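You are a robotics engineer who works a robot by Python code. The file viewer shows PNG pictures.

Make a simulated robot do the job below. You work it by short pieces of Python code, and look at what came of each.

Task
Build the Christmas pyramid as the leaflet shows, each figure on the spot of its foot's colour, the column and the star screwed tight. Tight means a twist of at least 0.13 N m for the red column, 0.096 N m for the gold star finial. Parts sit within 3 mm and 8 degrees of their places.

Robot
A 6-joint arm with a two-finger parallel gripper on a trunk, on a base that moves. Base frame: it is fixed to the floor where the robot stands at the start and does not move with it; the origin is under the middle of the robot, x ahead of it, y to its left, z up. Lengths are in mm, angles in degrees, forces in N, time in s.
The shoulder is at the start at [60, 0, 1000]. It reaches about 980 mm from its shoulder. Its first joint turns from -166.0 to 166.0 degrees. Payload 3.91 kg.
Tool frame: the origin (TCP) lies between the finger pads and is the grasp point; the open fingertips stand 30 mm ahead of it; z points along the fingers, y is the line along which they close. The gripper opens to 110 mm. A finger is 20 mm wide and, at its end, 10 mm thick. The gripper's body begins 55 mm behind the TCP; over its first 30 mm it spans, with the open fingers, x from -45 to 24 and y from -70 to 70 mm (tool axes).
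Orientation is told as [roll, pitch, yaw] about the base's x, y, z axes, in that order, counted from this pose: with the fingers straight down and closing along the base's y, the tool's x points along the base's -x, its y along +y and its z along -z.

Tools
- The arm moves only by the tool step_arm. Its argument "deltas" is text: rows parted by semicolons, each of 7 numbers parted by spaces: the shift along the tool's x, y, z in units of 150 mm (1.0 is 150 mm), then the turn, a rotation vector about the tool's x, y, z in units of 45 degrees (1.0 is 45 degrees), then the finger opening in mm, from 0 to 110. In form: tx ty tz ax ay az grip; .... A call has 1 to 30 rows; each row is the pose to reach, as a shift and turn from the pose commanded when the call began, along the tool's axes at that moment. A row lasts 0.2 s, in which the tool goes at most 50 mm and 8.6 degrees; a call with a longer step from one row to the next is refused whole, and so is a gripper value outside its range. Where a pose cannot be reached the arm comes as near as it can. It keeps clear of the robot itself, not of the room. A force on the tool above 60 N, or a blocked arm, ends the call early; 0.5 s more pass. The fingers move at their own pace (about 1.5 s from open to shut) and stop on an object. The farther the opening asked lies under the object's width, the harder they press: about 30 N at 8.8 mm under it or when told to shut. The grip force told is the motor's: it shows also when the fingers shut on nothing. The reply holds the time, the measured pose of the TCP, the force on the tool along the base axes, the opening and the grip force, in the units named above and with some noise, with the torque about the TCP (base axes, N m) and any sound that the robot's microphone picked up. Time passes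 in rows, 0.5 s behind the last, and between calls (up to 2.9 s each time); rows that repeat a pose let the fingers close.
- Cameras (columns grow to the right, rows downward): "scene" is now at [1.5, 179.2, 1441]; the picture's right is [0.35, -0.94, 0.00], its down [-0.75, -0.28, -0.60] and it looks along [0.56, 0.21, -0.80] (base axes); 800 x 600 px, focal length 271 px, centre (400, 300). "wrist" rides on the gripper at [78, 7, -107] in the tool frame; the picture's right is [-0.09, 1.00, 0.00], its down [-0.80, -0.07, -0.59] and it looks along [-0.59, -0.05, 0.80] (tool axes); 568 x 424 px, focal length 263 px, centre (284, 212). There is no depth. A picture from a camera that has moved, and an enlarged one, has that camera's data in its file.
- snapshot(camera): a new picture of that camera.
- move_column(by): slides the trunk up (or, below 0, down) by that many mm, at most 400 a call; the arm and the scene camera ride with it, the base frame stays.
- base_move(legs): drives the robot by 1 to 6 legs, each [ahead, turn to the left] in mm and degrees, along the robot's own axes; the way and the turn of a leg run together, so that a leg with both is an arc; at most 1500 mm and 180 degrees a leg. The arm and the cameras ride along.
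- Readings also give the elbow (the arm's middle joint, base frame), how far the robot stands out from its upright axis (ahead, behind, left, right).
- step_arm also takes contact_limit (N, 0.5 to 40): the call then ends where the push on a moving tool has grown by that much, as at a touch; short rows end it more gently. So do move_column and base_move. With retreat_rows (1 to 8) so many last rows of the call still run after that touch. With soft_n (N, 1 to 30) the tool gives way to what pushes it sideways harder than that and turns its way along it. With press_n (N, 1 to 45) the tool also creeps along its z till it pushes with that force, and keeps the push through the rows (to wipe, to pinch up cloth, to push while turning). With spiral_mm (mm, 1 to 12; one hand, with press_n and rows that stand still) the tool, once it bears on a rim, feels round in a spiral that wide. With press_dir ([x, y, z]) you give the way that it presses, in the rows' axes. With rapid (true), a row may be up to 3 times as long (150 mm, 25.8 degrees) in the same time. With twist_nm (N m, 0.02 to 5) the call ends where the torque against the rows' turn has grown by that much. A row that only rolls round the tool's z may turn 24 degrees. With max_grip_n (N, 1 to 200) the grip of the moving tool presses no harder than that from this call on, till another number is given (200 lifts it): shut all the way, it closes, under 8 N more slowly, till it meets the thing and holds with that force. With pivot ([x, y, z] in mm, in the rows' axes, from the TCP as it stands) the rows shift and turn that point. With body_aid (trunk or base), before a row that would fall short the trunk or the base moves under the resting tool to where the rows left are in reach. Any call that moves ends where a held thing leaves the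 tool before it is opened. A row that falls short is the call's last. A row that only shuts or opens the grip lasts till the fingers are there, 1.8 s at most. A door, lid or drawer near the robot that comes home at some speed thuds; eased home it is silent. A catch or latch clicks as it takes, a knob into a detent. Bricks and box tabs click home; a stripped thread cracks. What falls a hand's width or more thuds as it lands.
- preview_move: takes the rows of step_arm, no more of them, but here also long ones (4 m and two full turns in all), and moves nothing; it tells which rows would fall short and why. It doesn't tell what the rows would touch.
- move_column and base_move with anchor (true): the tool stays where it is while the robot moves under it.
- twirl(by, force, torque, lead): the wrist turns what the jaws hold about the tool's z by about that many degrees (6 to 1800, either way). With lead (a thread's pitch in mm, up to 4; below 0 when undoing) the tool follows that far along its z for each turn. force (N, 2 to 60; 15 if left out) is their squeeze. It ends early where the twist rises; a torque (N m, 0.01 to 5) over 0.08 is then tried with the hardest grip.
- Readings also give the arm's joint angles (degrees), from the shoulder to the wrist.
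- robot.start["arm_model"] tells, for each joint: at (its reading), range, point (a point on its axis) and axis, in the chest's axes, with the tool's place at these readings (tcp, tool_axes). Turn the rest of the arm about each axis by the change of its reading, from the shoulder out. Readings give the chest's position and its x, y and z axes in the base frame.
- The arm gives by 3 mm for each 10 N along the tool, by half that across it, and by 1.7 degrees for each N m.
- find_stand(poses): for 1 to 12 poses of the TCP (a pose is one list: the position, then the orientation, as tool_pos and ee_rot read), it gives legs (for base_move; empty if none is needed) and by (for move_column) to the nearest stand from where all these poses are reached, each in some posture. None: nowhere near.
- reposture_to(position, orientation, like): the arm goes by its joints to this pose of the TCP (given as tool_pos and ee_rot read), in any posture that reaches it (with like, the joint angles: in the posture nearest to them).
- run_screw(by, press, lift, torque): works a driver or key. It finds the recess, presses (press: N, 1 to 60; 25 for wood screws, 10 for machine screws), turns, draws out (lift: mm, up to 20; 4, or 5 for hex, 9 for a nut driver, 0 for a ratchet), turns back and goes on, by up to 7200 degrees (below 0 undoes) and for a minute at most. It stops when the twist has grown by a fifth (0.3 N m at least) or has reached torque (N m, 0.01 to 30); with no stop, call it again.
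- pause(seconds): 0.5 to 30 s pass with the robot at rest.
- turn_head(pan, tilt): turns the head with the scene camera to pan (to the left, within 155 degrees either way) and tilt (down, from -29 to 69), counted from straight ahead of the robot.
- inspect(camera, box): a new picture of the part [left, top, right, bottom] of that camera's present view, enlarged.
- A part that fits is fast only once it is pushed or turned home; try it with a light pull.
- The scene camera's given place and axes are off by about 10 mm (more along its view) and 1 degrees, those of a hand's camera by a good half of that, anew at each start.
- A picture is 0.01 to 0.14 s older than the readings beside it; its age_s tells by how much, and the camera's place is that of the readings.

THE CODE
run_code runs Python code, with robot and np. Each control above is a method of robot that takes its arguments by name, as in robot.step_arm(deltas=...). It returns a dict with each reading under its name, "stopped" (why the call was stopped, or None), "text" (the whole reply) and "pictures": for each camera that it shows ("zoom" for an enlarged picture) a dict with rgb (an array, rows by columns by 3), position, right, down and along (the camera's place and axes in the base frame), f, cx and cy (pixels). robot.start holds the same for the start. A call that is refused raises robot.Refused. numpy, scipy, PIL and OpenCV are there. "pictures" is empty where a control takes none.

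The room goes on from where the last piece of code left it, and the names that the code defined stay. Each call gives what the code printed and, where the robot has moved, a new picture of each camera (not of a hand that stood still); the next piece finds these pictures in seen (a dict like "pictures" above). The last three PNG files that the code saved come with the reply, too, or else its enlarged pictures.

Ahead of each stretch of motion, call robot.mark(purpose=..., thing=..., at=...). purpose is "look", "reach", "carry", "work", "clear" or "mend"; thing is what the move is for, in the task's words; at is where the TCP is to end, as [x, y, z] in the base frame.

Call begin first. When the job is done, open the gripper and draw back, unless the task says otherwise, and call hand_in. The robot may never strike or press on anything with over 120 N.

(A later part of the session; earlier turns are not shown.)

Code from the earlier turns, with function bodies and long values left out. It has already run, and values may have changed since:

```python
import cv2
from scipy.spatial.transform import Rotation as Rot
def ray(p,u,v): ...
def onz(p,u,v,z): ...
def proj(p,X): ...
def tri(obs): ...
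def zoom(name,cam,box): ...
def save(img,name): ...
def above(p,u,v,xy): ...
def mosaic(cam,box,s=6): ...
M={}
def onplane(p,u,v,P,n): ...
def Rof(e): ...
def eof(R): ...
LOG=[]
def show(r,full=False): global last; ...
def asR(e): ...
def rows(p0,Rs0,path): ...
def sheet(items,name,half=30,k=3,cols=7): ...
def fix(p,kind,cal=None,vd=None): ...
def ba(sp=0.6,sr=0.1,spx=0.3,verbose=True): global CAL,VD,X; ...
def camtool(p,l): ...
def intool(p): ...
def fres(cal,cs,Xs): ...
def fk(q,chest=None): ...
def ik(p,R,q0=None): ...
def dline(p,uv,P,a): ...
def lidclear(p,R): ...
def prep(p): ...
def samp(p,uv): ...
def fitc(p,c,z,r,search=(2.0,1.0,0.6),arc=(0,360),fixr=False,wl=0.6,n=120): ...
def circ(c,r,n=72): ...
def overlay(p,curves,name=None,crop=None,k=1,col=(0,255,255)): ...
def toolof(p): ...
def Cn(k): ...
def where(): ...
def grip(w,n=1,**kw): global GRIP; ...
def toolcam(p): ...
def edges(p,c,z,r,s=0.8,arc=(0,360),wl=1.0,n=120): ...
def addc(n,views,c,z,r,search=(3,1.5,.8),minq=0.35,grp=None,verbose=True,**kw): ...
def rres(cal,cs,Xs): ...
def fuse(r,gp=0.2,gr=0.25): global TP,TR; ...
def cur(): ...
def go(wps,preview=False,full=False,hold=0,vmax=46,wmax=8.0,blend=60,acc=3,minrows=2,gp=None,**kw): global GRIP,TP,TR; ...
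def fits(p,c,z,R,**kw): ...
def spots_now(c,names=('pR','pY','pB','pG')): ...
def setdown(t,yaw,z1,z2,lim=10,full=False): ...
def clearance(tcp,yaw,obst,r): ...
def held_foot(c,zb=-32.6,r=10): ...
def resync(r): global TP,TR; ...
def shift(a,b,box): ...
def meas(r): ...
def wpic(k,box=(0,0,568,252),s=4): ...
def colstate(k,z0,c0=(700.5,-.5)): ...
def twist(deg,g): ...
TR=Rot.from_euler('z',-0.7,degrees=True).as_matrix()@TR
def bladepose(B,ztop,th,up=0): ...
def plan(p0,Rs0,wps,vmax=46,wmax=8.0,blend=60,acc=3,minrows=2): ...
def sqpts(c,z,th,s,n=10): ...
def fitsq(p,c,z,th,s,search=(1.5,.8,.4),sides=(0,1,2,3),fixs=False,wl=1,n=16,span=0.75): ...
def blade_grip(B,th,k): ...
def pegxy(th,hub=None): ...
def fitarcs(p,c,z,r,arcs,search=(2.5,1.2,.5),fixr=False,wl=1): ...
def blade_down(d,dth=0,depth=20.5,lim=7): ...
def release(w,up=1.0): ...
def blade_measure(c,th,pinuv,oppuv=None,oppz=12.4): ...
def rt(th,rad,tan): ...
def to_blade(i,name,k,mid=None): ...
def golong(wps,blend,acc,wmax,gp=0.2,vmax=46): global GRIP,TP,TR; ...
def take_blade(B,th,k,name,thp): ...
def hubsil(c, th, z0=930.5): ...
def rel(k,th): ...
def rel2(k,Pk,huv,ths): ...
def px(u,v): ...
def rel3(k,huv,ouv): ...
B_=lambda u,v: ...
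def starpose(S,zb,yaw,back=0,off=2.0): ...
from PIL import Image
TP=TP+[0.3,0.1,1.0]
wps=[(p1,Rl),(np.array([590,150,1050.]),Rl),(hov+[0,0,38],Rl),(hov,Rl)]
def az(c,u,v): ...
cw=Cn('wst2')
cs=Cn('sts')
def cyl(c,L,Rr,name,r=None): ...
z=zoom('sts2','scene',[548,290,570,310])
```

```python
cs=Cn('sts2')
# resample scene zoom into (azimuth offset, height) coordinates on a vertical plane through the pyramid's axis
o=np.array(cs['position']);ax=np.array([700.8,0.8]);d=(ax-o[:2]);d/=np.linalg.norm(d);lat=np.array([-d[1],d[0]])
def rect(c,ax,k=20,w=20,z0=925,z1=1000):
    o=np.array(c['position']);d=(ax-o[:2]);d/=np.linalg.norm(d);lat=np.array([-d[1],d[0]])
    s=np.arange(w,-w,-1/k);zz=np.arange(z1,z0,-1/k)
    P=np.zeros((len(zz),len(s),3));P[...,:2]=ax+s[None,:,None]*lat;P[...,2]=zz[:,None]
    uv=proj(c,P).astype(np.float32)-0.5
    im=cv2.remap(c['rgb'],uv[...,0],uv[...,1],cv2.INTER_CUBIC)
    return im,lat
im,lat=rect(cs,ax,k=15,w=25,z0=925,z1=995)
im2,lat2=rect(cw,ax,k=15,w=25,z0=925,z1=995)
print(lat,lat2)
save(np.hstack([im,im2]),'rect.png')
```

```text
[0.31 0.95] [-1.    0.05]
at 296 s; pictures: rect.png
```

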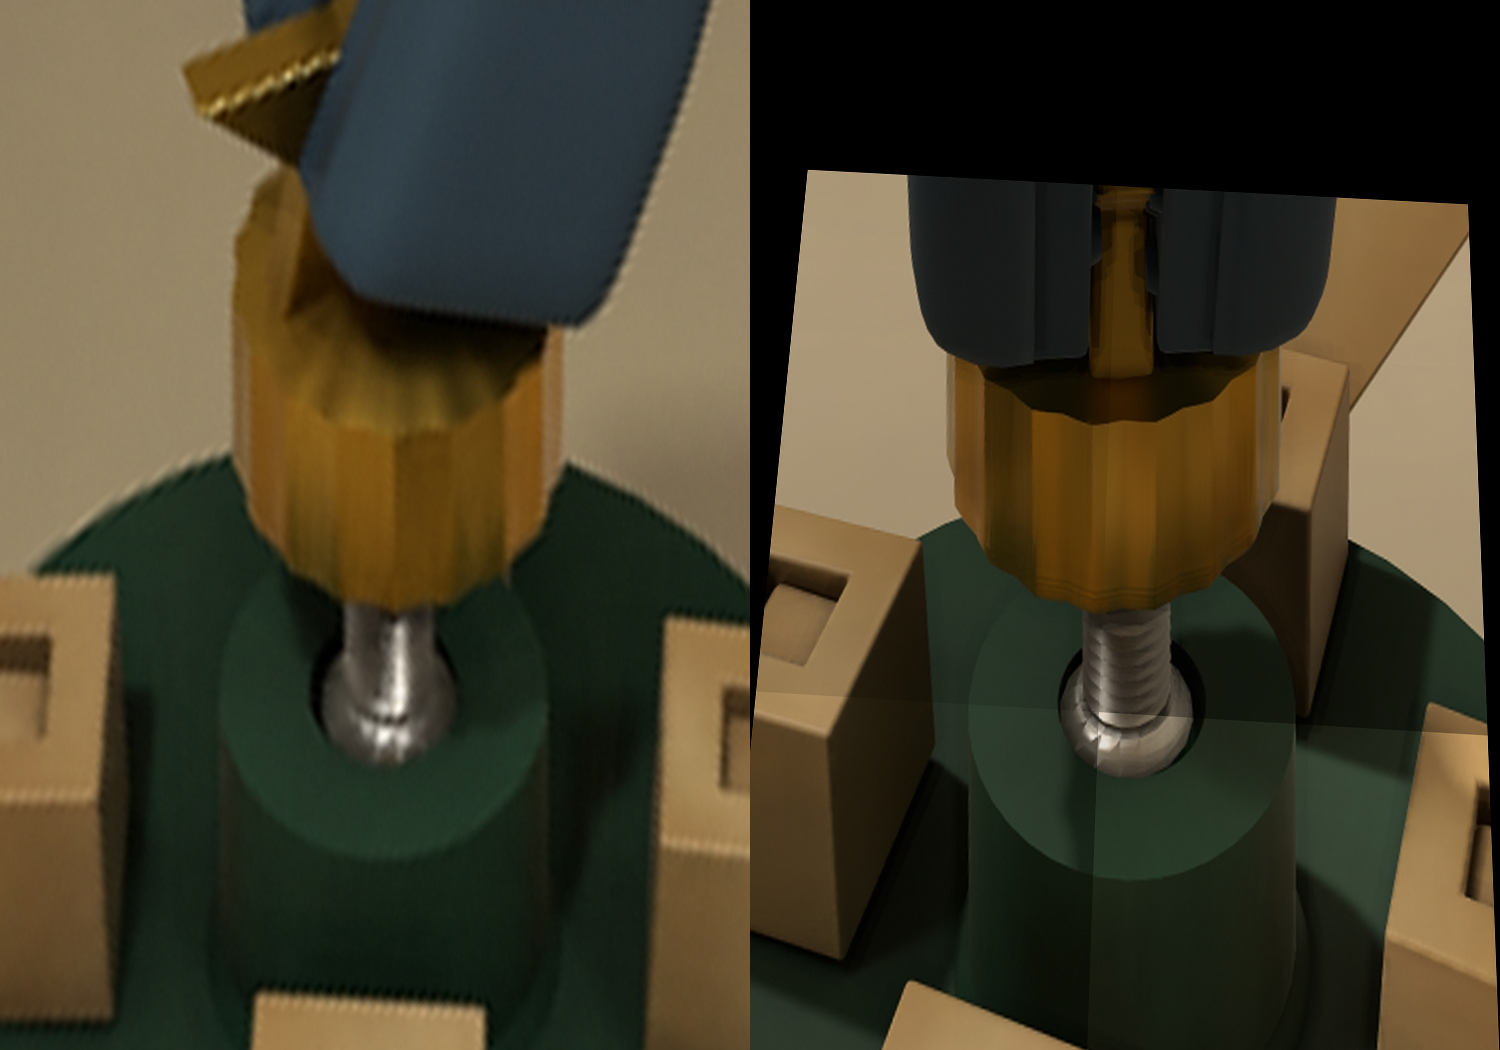

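```python
P0=TP.copy()
pc=P0+[0.85,0.3,0]
robot.mark(purpose='carry',thing='gold star finial',at=[float(x) for x in pc+[0,0,-12.5]])
r=go([(pc+[0,0,-4],TR),(pc+[0,0,-14.5],TR)],blend=2,vmax=1.6,acc=(1,1),contact_limit=4,full=True)
print(TP-P0)
def chk(tag):
    wpic('w'+tag,(248,110,320,190),10);cw=Cn('w'+tag)
    M['s'+tag]=zoom('s'+tag,'scene',[548,290,570,310]);cs=Cn('s'+tag)
    a,_=rect(cs,ax,k=15,w=25,z0=925,z1=995);b,_=rect(cw,ax,k=15,w=25,z0=925,z1=995)
    save(np.hstack([a,b]),'rect.png')
chk('st3')
```

```text
time_s: 298.6
tool_pos: [699.7, -12.9, 1001.5]
ee_rot: [0.0, -24.0, 90.0]
contact_force: [1.9, 1.3, 1.4]
torque: [0.07, -0.02, -0.02]
gripper_width: 2.8
grip_force: 30.0
joint angles: [16.9, 30.4, 0.0, 109.1, 31.3, 50.2, -124.4]
elbow: [435.6, -39.7, 1446.6]
joints allow a turn about the tool's z of: [290.0, -40.0]
trunk travel left (down, up): [-544.0, 66.0]
robot x, y, heading: [145.6, 1.9, 4.8]
stands out: [605.0, 260.0, 268.0, 263.0]
chest position: [146.9, 3.2, 1119.7]
chest axes: [[0.9963, 0.0859, -0.0003], [-0.0859, 0.9963, -0.0001], [0.0002, 0.0001, 1.0]]
head pan, tilt: [20.5, 53.0]
stopped in row 10: the force on the tool changed by as much as was asked; the commanded pose now lies on the row's line, as far along as the tool got
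   stopped at [ 701.    -13.4  1000.49] measured [ 700.68  -13.45 1000.49]
[  0.85   0.3  -12.56]
at 299 s; pictures: scene, wrist, rect.png
```

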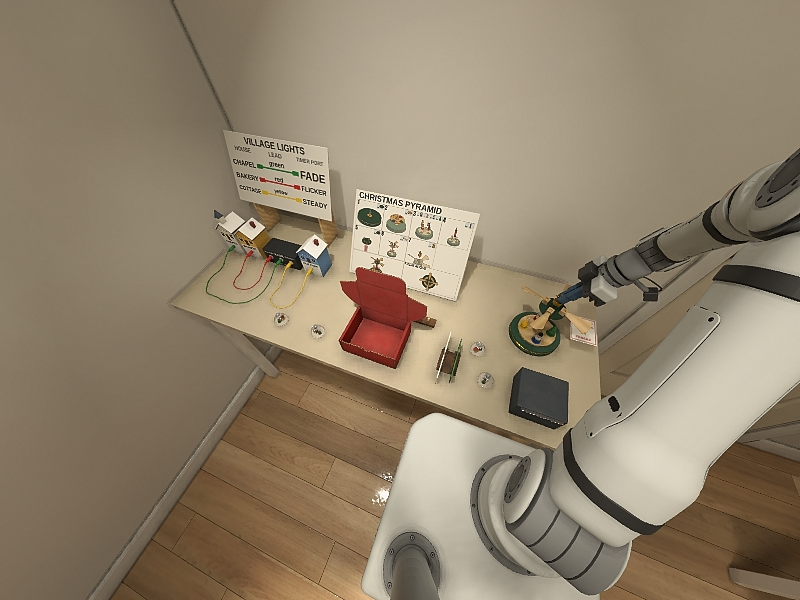

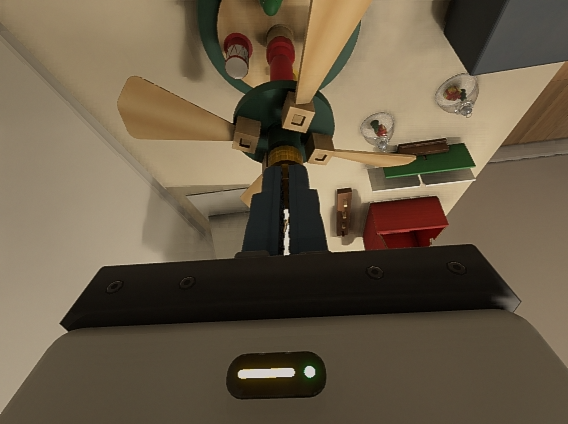

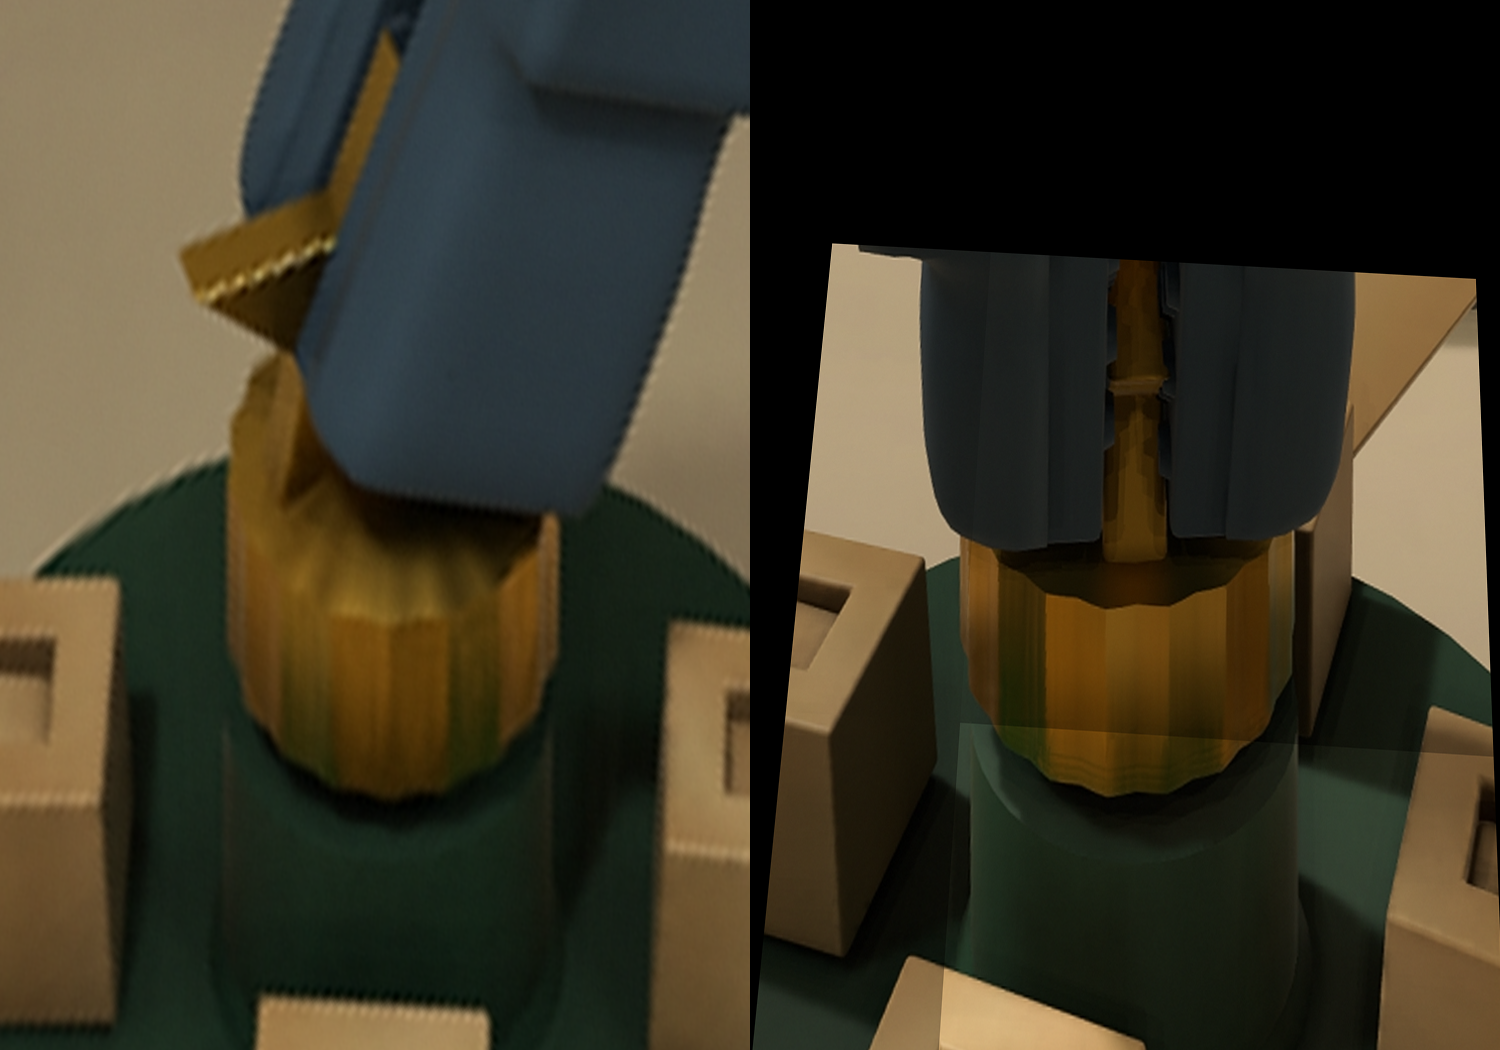

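```python
ZB=951.2
AX=np.array([701.0,0.6])
pv=np.r_[AX,ZB+50.0];Rv=Rof([0,0,90])
robot.mark(purpose='reach',thing='gold star finial',at=[float(x) for x in pv])
GRIP=16.0
path=[(TP.copy(),TR.copy(),16.0)]+plan(TP,TR,[(pv,Rv,16.0)],46,6.5,0,(2,3))
print(len(path))
r=robot.step_arm(deltas=rows(TP,TR,path));show(r,True)
TP,TR=path[-1][0],path[-1][1];fuse(r,gp=0.2)
wpic('wst4',(224,110,344,220),8);save(M['wst4']['rgb'],'st4.png')
M['sst4']=zoom('sst4','scene',[548,285,570,310]);cs=Cn('sst4');cw=Cn('wst4')
a,_=rect(cs,ax,k=12,w=25,z0=925,z1=1005);b,_=rect(cw,ax,k=12,w=25,z0=925,z1=1005)
save(np.hstack([a,b]),'rect.png')
```

```text
7
time_s: 300.9
tool_pos: [699.9, 0.0, 1000.1]
ee_rot: [-0.3, -0.2, 90.1]
contact_force: [-0.5, 0.0, -0.2]
torque: [-0.01, 0.02, -0.01]
gripper_width: 15.9
grip_force: 0.0
joint angles: [5.9, 27.4, 0.0, 110.8, 0.4, 41.5, -91.3]
elbow: [423.6, 3.8, 1456.9]
joints allow a turn about the tool's z of: [260.0, -80.0]
trunk travel left (down, up): [-544.0, 66.0]
robot x, y, heading: [145.6, 1.9, 4.8]
stands out: [609.0, 260.0, 268.0, 263.0]
chest position: [146.7, 3.1, 1119.7]
chest axes: [[0.9963, 0.0859, -0.0001], [-0.0859, 0.9963, 0.0], [0.0001, 0.0, 1.0]]
head pan, tilt: [20.5, 53.0]
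   track [ 700.92    0.53 1001.07] [-0.06 -0.04 90.07] innov [-0.39 -0.35 -0.64] [ 0.15 -0.25  0.26]
at 301 s; pictures: scene, wrist, st4.png, rect.png
```

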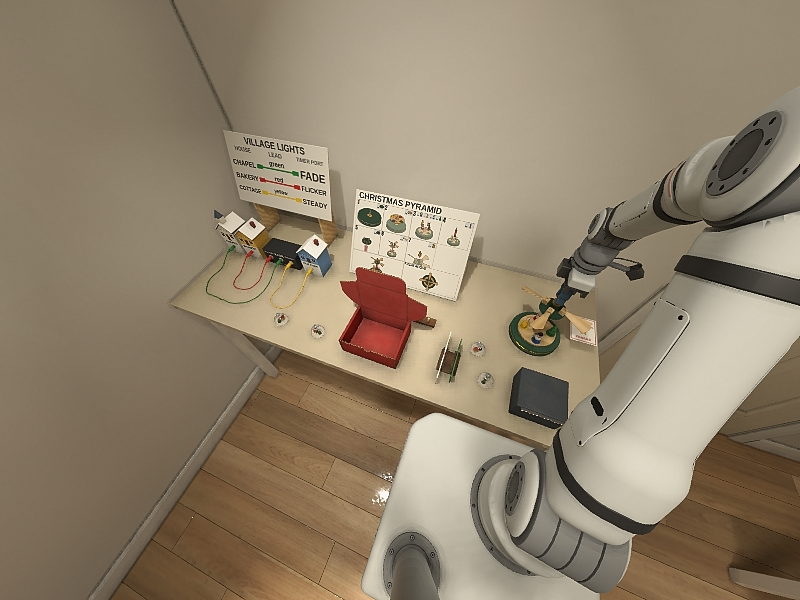

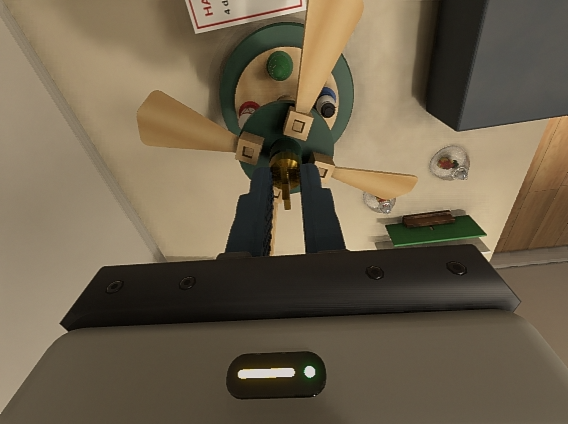

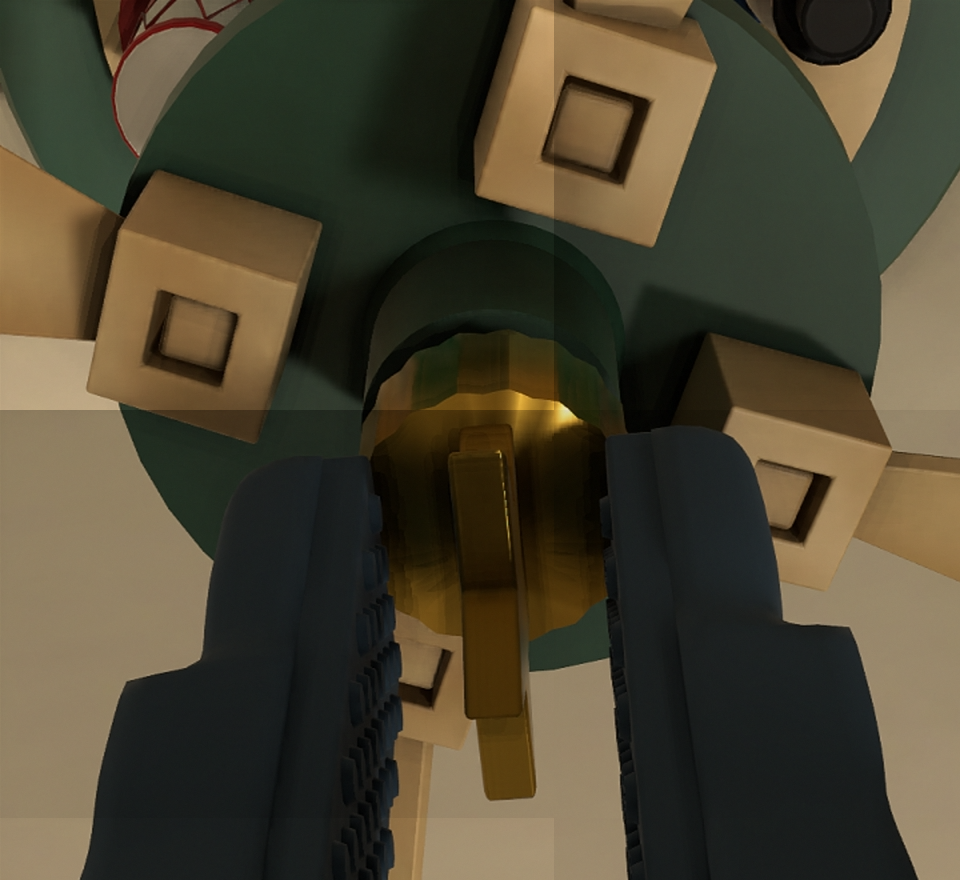

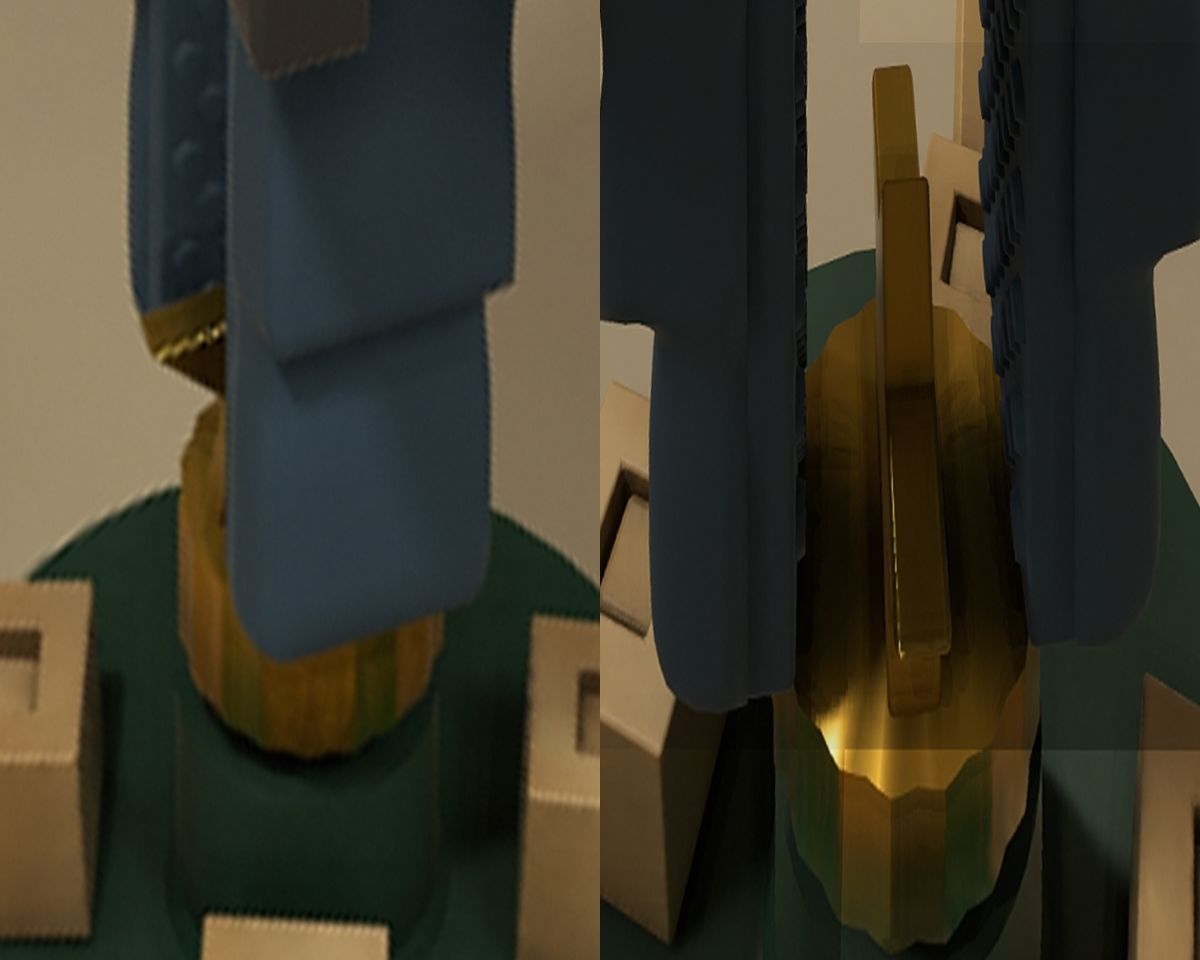

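```python
cw=Cn('wst4')
o,d=ray(cw,477,453);t=((TP[1]-14.4)-o[1])/d[1];print('arm tip',o+t*d-TP)
for u,v in ((370,460),(607,437)):
    print('finger',onz(cw,u,v,TP[2]-30)-TP)
def rollrows(angles,g,dz=0.0):
    n=len(angles);gs=g if isinstance(g,(list,tuple)) else [g]*n
    return ['0 0 %.5f 0 0 %.5f %.1f'%(dz*a/angles[-1]/150,a/45,gg) for a,gg in zip(angles,gs)]
PROF=list(np.cumsum([12,20,23.5,23.5,23.5,23.5,23.5,19.5,11]))
print(PROF)
def adv(deg,dz):
    global TP,TR
    TP=TP+TR[:,2]*dz;TR=TR@Rot.from_rotvec([0,0,np.radians(deg)]).as_matrix()
robot.mark(purpose='work',thing='gold star finial',at=[float(x) for x in TP-[0,0,3]])
r=robot.step_arm(deltas='; '.join(['0 0 0 0 0 0 0']+rollrows(PROF,0,0.5)),max_grip_n=8,twist_nm=0.07);show(r,True);GRIP=0.0
if not r['stopped']: adv(180,0.5)
def gap(tag):
    M['s'+tag]=zoom('s'+tag,'scene',[548,290,570,310]);cs=Cn('s'+tag)
    a,_=rect(cs,ax,k=15,w=18,z0=928,z1=975);GAPS.append(a);save(np.hstack(GAPS[-3:]),'gaps.png')
GAPS=[rect(Cn('sst4'),ax,k=15,w=18,z0=928,z1=975)[0]]
gap('g1')
```

```text
arm tip [  0.2  -14.4  -21.22]
finger [  8.41 -10.12 -30.  ]
finger [ -8.72 -10.5  -30.  ]
[np.float64(12.0), np.float64(32.0), np.float64(55.5), np.float64(79.0), np.float64(102.5), np.float64(126.0), np.float64(149.5), np.float64(169.0), np.float64(180.0)]
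time_s: 304.2
tool_pos: [701.2, -1.0, 1001.1]
ee_rot: [-0.1, 0.0, -90.4]
contact_force: [1.8, -2.2, -0.1]
torque: [-0.1, 0.01, 0.02]
gripper_width: 3.5
grip_force: 9.7
joint angles: [5.9, 27.6, 0.0, 110.6, 0.0, 41.9, 89.4]
elbow: [423.0, 6.0, 1457.6]
joints allow a turn about the tool's z of: [80.0, -260.0]
trunk travel left (down, up): [-544.0, 66.0]
robot x, y, heading: [145.6, 1.9, 4.8]
stands out: [609.0, 260.0, 267.0, 263.0]
chest position: [146.9, 2.8, 1119.7]
chest axes: [[0.9963, 0.0859, -0.0003], [-0.0859, 0.9963, 0.0002], [0.0003, -0.0002, 1.0]]
head pan, tilt: [20.5, 53.0]
at 304 s; pictures: scene, wrist, gaps.png
```

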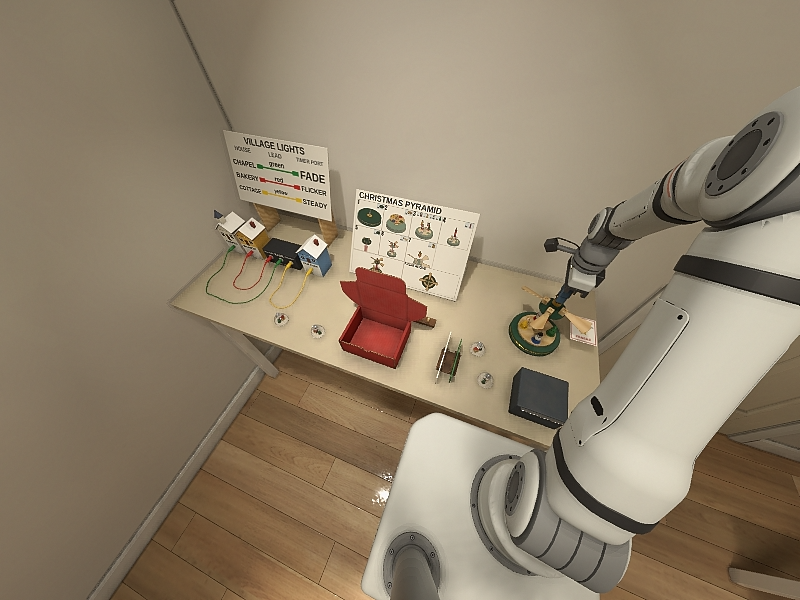

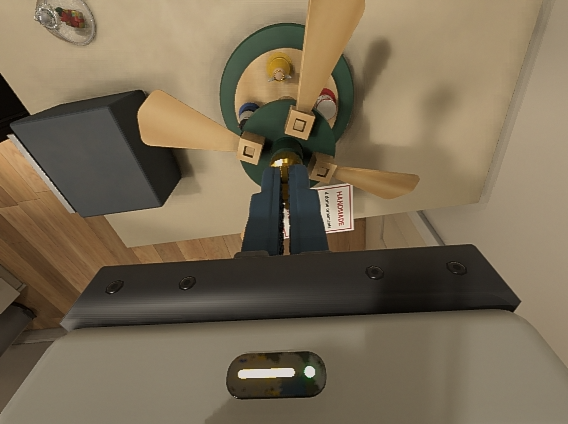

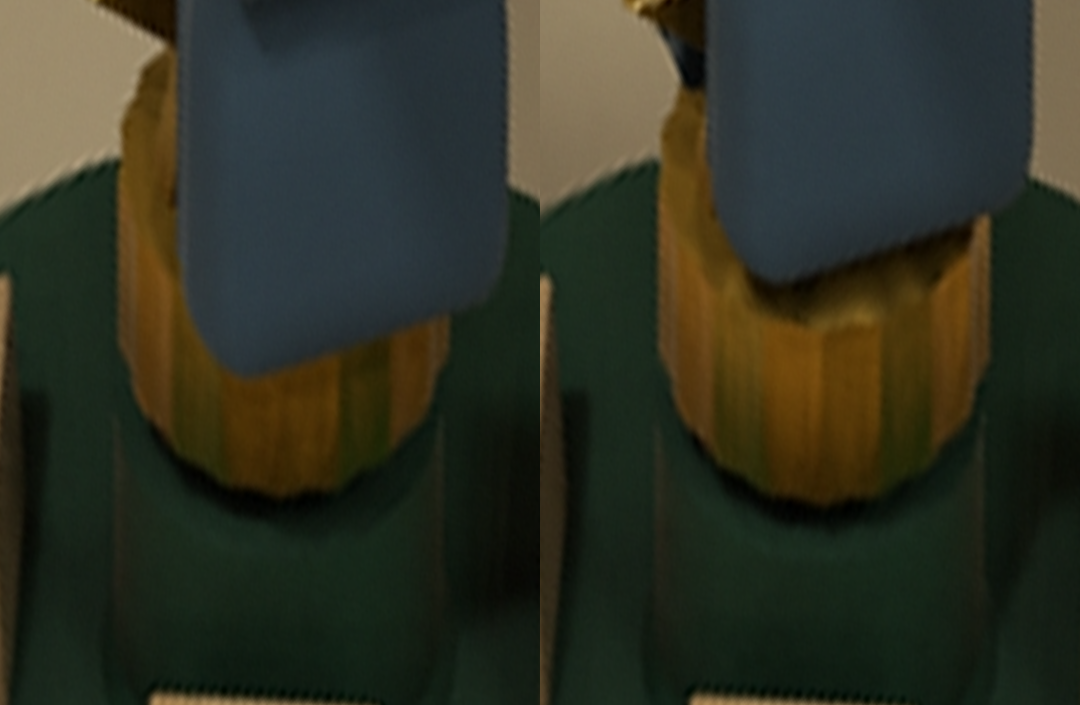

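```python
def back():
    global GRIP
    r=robot.step_arm(deltas='; '.join(['0 0 0 0 0 0 36']+rollrows([-a for a in PROF],[36]*6+[32,22,12])));show(r);GRIP=12.0
    assert not r['stopped'];adv(-180,0);return r
def stroke(prof=PROF,tw=0.07):
    global GRIP
    r=robot.step_arm(deltas='; '.join(['0 0 0 0 0 0 0']+rollrows(prof,0,prof[-1]/360)),max_grip_n=8,twist_nm=tw);show(r);GRIP=0.0
    if not r['stopped']: adv(prof[-1],prof[-1]/360)
    else: print(r['text'])
    return r
for k in (2,3,4):
    back();r=stroke();gap('g%d'%k)
    if r['stopped'] or r['gripper_width']>5: break
save(np.hstack([GAPS[0],GAPS[2],GAPS[-1]]),'gaps.png')
```

```text
t 307.1 pos [699.7, 0.2, 1000.5] rot [0.2, -0.1, 90.0] F [0.6, 0.4, -0.4] T [0.0, 0.0, -0.02] w 21.2 gf 0.1 stopped None
t 310.4 pos [699.8, 0.3, 998.0] rot [-0.1, -0.1, -90.4] F [-0.1, -2.0, 0.1] T [-0.05, 0.0, 0.01] w 3.9 gf 5.7 stopped None
t 313.5 pos [700.8, -0.2, 999.4] rot [-0.1, 0.0, 90.4] F [-0.1, 0.0, 0.5] T [0.0, 0.01, -0.02] w 23.6 gf 0.3 stopped None
t 316.9 pos [700.2, 0.6, 998.5] rot [0.2, -0.1, -90.5] F [1.9, -1.9, 0.3] T [-0.08, 0.08, 0.05] w 2.9 gf 14.6 stopped None
t 319.9 pos [700.5, 0.9, 998.5] rot [0.3, -0.1, 90.2] F [-0.2, -0.6, 0.1] T [0.01, 0.0, -0.01] w 21.2 gf 0.1 stopped None
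t 323.1 pos [699.4, -1.2, 998.7] rot [0.0, 0.1, -90.0] F [0.5, -1.7, 0.5] T [-0.1, 0.01, 0.04] w 3.5 gf 7.2 stopped None
at 323 s; pictures: scene, wrist, gaps.png
```

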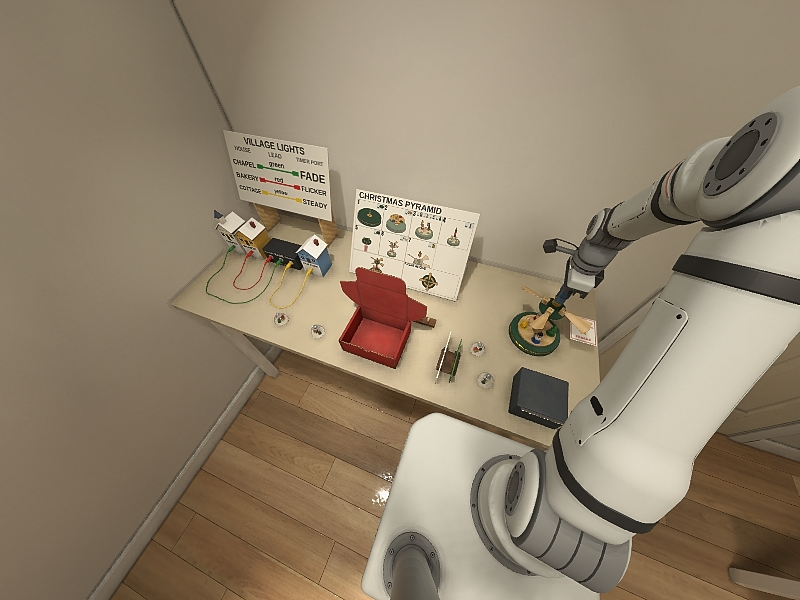

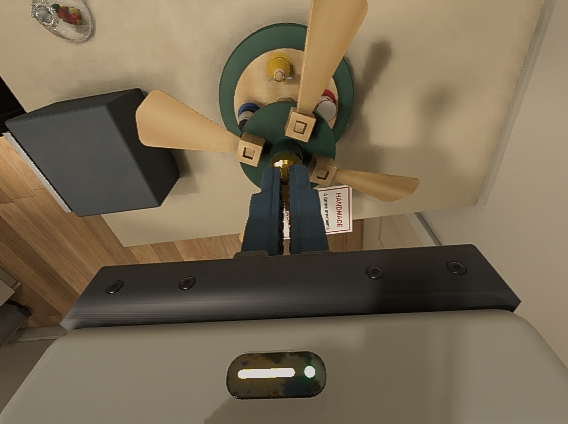

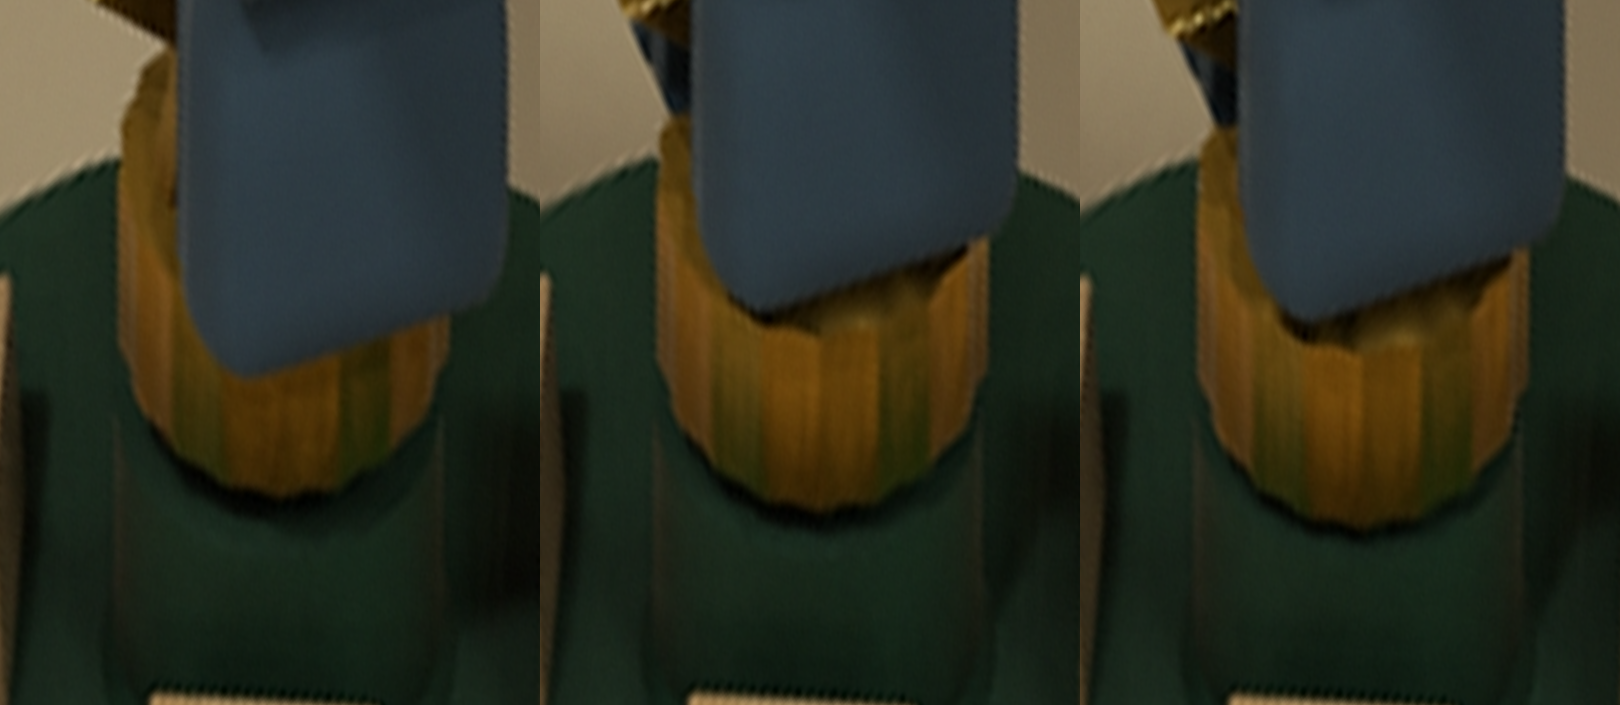

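```python
for l in LOG:
    if abs(l['torque'][2])>0.06 or (l['stopped'] and 'twist' in str(l['stopped'])+l['text']) or 'roll' in l['text']:
        print(l.get('time_s'),l['tool_pos'],l['ee_rot'],l['torque'],l['gripper_width'],l['grip_force'],l['joint angles'][-1],l['stopped'])
        if 'roll' in l['text'] or l['stopped']: print('    ',l['text'].split('\n')[-1])
```

```text
123.8 [701.1, 0.0, 912.2] [-0.6, -0.6, -0.8] [0.02, 0.0, 0.0] 37.6 0.1 1.1 None
     strokes: 6
191.2 [699.5, -0.5, 909.2] [-0.3, -0.6, -150.2] [0.0, -0.03, -0.01] 37.5 0.0 149.4 None
     strokes: 7
198.0 [700.3, -0.6, 913.3] [0.1, -0.6, -0.8] [-0.02, 0.03, -0.14] 23.3 29.8 -0.4 stopped in row 3: the torque grew by the amount asked; the commanded pose is now the measured one
     stopped in row 3: the torque grew by the amount asked; the commanded pose is now the measured one
198.7 [700.3, -0.5, 913.3] [0.1, -0.6, -0.9] [0.0, 0.0, 0.19] 23.0 30.2 -0.1 None
199.3 [700.3, -0.5, 913.3] [0.2, -0.6, -0.9] [0.01, -0.05, 0.18] 23.0 30.6 -0.1 None
at 323 s; pictures: none, as the robot has not moved
```

```python
def slow(total=180,n=29,g=3.5,tw=0.07,first=True):
    global GRIP
    prof=list(np.linspace(total/n,total,n))
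    r=robot.step_arm(deltas='; '.join((['0 0 0 0 0 0 %.1f'%g] if first else [])+rollrows(prof,g,total/360)),max_grip_n=8,twist_nm=tw);show(r);GRIP=g
    if not r['stopped']: adv(total,total/360)
    else: print(r['text'])
    return r
back();r=slow();gap('g5')
save(np.hstack([GAPS[0],GAPS[4],GAPS[-1]]),'gaps.png')
```

```text
t 326.2 pos [700.0, 0.9, 998.7] rot [-0.1, -0.2, 90.0] F [-0.6, 0.2, -0.2] T [0.01, -0.01, 0.01] w 20.5 gf 0.1 stopped None
t 333.6 pos [699.8, 1.2, 998.1] rot [0.0, -0.2, -90.0] F [0.3, 0.2, -0.3] T [0.01, 0.02, 0.02] w 3.8 gf 3.7 stopped None
at 334 s; pictures: scene, wrist, gaps.png
```

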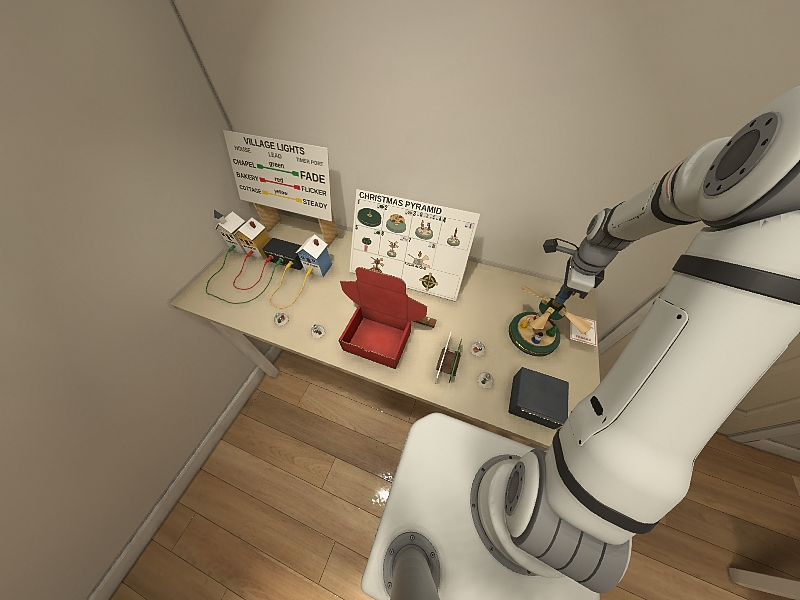

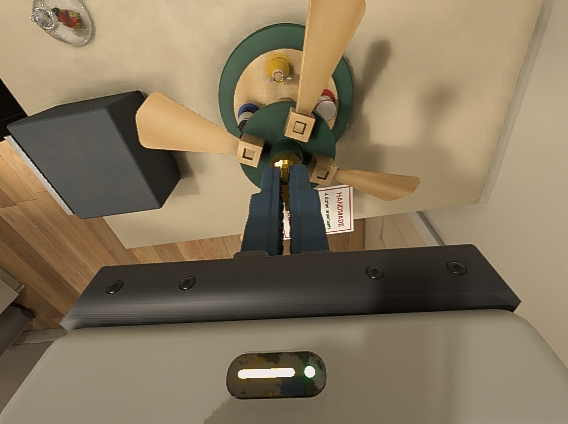

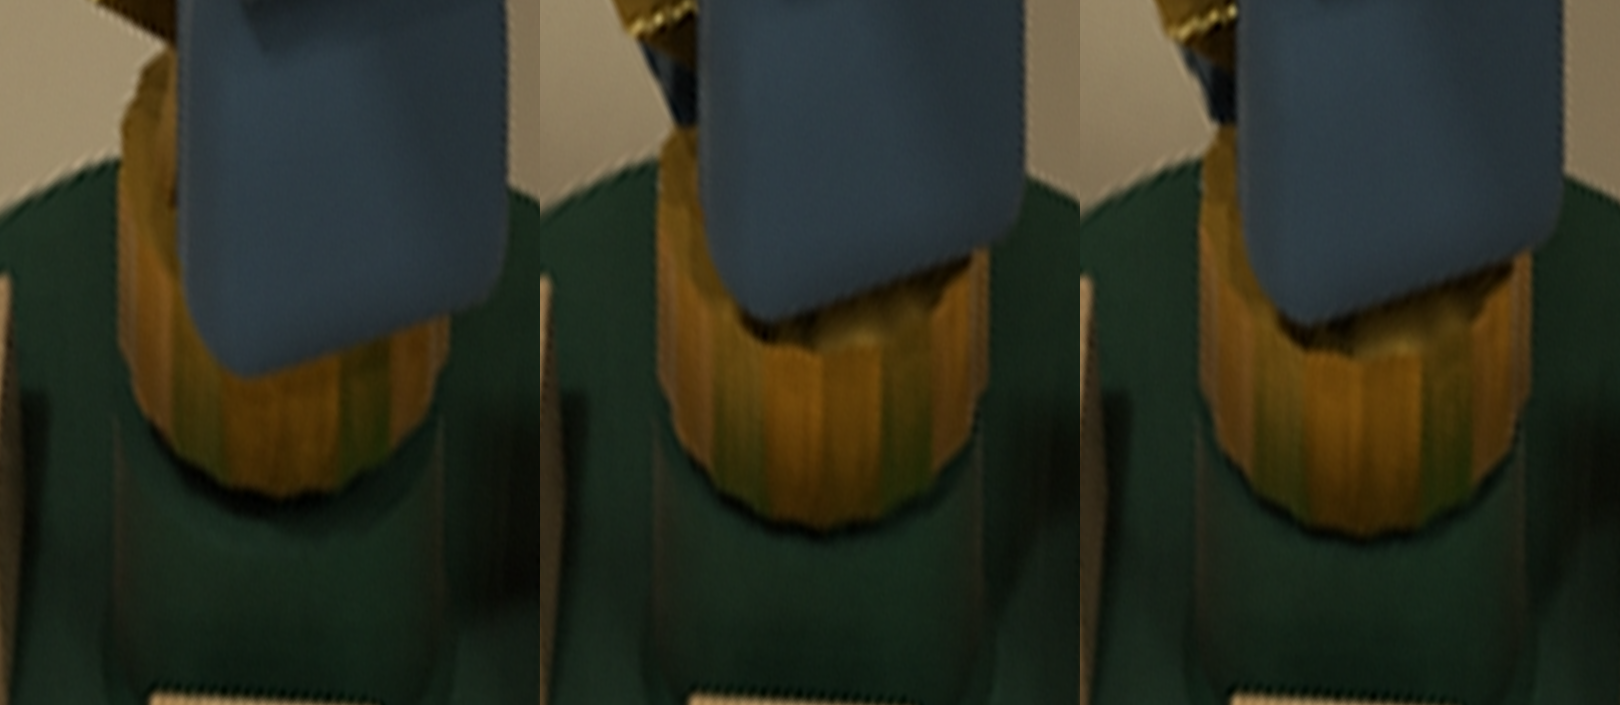

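```python
back();r=slow();gap('g6')
save(np.hstack([GAPS[0],GAPS[5],GAPS[-1]]),'gaps.png')
```

```text
t 336.4 pos [699.3, 1.4, 998.6] rot [-0.1, -0.3, 90.0] F [-0.1, 0.3, -0.4] T [-0.01, -0.01, 0.04] w 23.7 gf 0.0 stopped None
t 343.5 pos [699.8, 1.4, 998.5] rot [-0.1, 0.2, -71.9] F [-0.5, 0.3, 1.1] T [-0.02, -0.01, -0.1] w 3.9 gf 4.4 stopped stopped in row 29: the torque grew by the amount asked; the commanded pose is now the measured one
time_s: 343.5
tool_pos: [699.8, 1.4, 998.5]
ee_rot: [-0.1, 0.2, -71.9]
contact_force: [-0.5, 0.3, 1.1]
torque: [-0.02, -0.01, -0.1]
gripper_width: 3.9
grip_force: 4.4
joint angles: [5.9, 27.8, 0.0, 110.5, 0.2, 41.8, 70.7]
elbow: [429.3, 1.8, 1455.2]
joints allow a turn about the tool's z of: [100.0, -240.0]
trunk travel left (down, up): [-544.0, 66.0]
robot x, y, heading: [145.6, 1.9, 4.8]
stands out: [611.0, 260.0, 268.0, 263.0]
chest position: [146.7, 3.1, 1119.7]
chest axes: [[0.9963, 0.0859, -0.0001], [-0.0859, 0.9963, 0.0], [0.0001, 0.0, 1.0]]
head pan, tilt: [20.5, 53.0]
stopped in row 29: the torque grew by the amount asked; the commanded pose is now the measured one
at 344 s; pictures: scene, wrist, gaps.png
```

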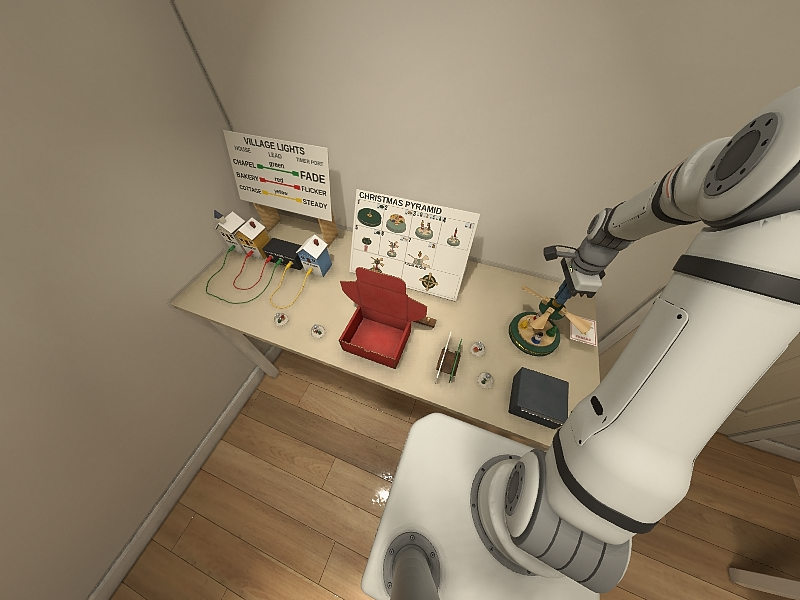

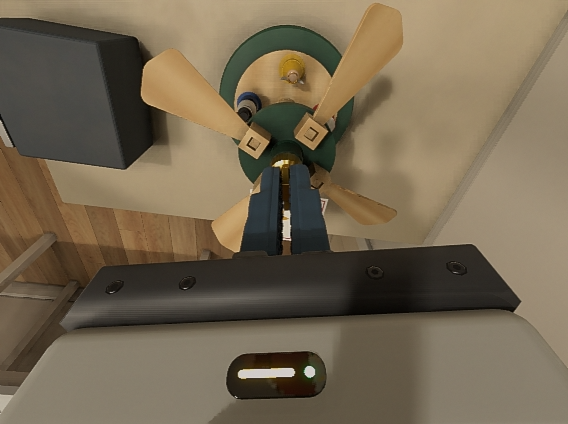

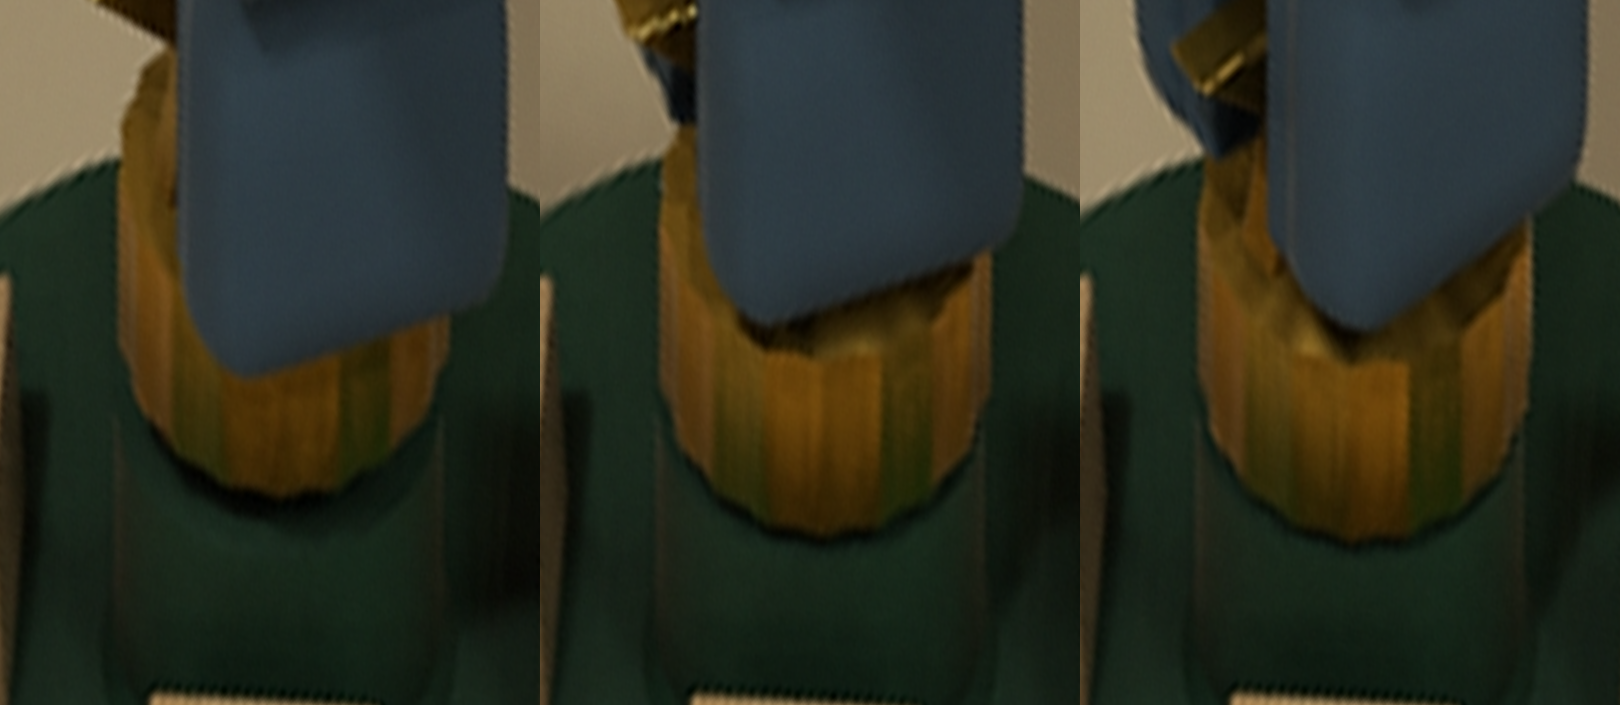

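```python
resync(r)
r=robot.step_arm(deltas='; '.join(rollrows([2,3.5,4.5],3.5)));show(r);adv(4.5,0)
```

```text
resync [700.53   1.38 997.55] [ -0.08   0.22 -71.77]
t 344.9 pos [699.5, 1.2, 998.5] rot [0.0, 0.2, -76.2] F [2.0, 0.8, 2.8] T [0.01, -0.05, 0.06] w 3.8 gf 3.6 stopped None
at 345 s; pictures: scene, wrist
```

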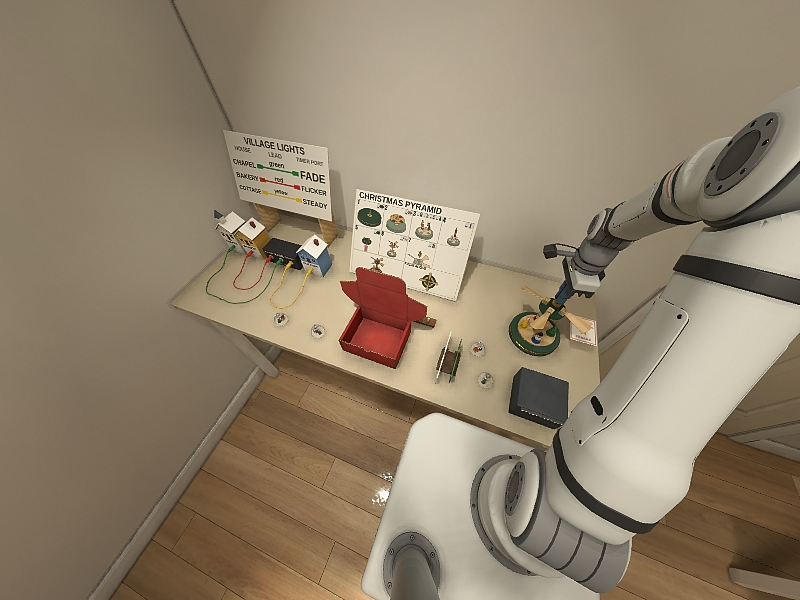

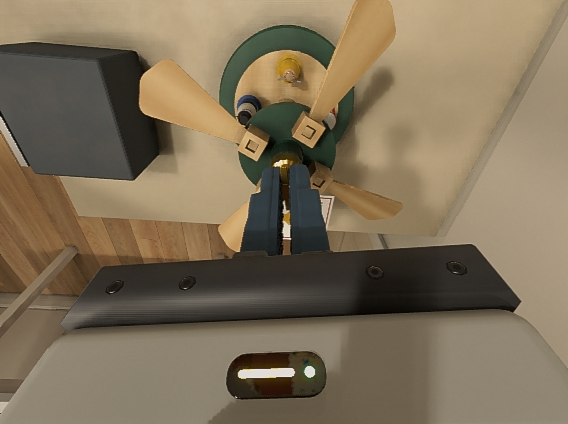

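```python
s=robot.snapshot(camera='wrist');print([k for k in s if k!='pictures'], s['text'][:300])
for i in range(3):
    r=robot.step_arm(deltas='; '.join(rollrows([1.0,2.0],3.5)));show(r);adv(2.0,0)
    if r['torque'][2]>=0.125 or r['grip_force']>=7: break
```

```text
['stopped', 'text', 'taken'] taken
t 345.4 pos [699.7, 1.3, 998.4] rot [0.1, 0.2, -77.6] F [-0.5, 0.2, 3.0] T [0.01, 0.02, 0.12] w 4.6 gf 5.2 stopped None
t 346.0 pos [699.9, 1.5, 998.4] rot [-0.3, 0.0, -80.2] F [-0.2, -0.5, -0.2] T [-0.02, 0.0, 0.1] w 4.8 gf 5.5 stopped None
t 346.8 pos [699.9, 1.4, 998.4] rot [-0.4, 0.0, -82.3] F [-0.7, 0.1, 0.5] T [0.02, -0.02, 0.12] w 4.9 gf 5.9 stopped None
at 347 s; pictures: scene, wrist
```

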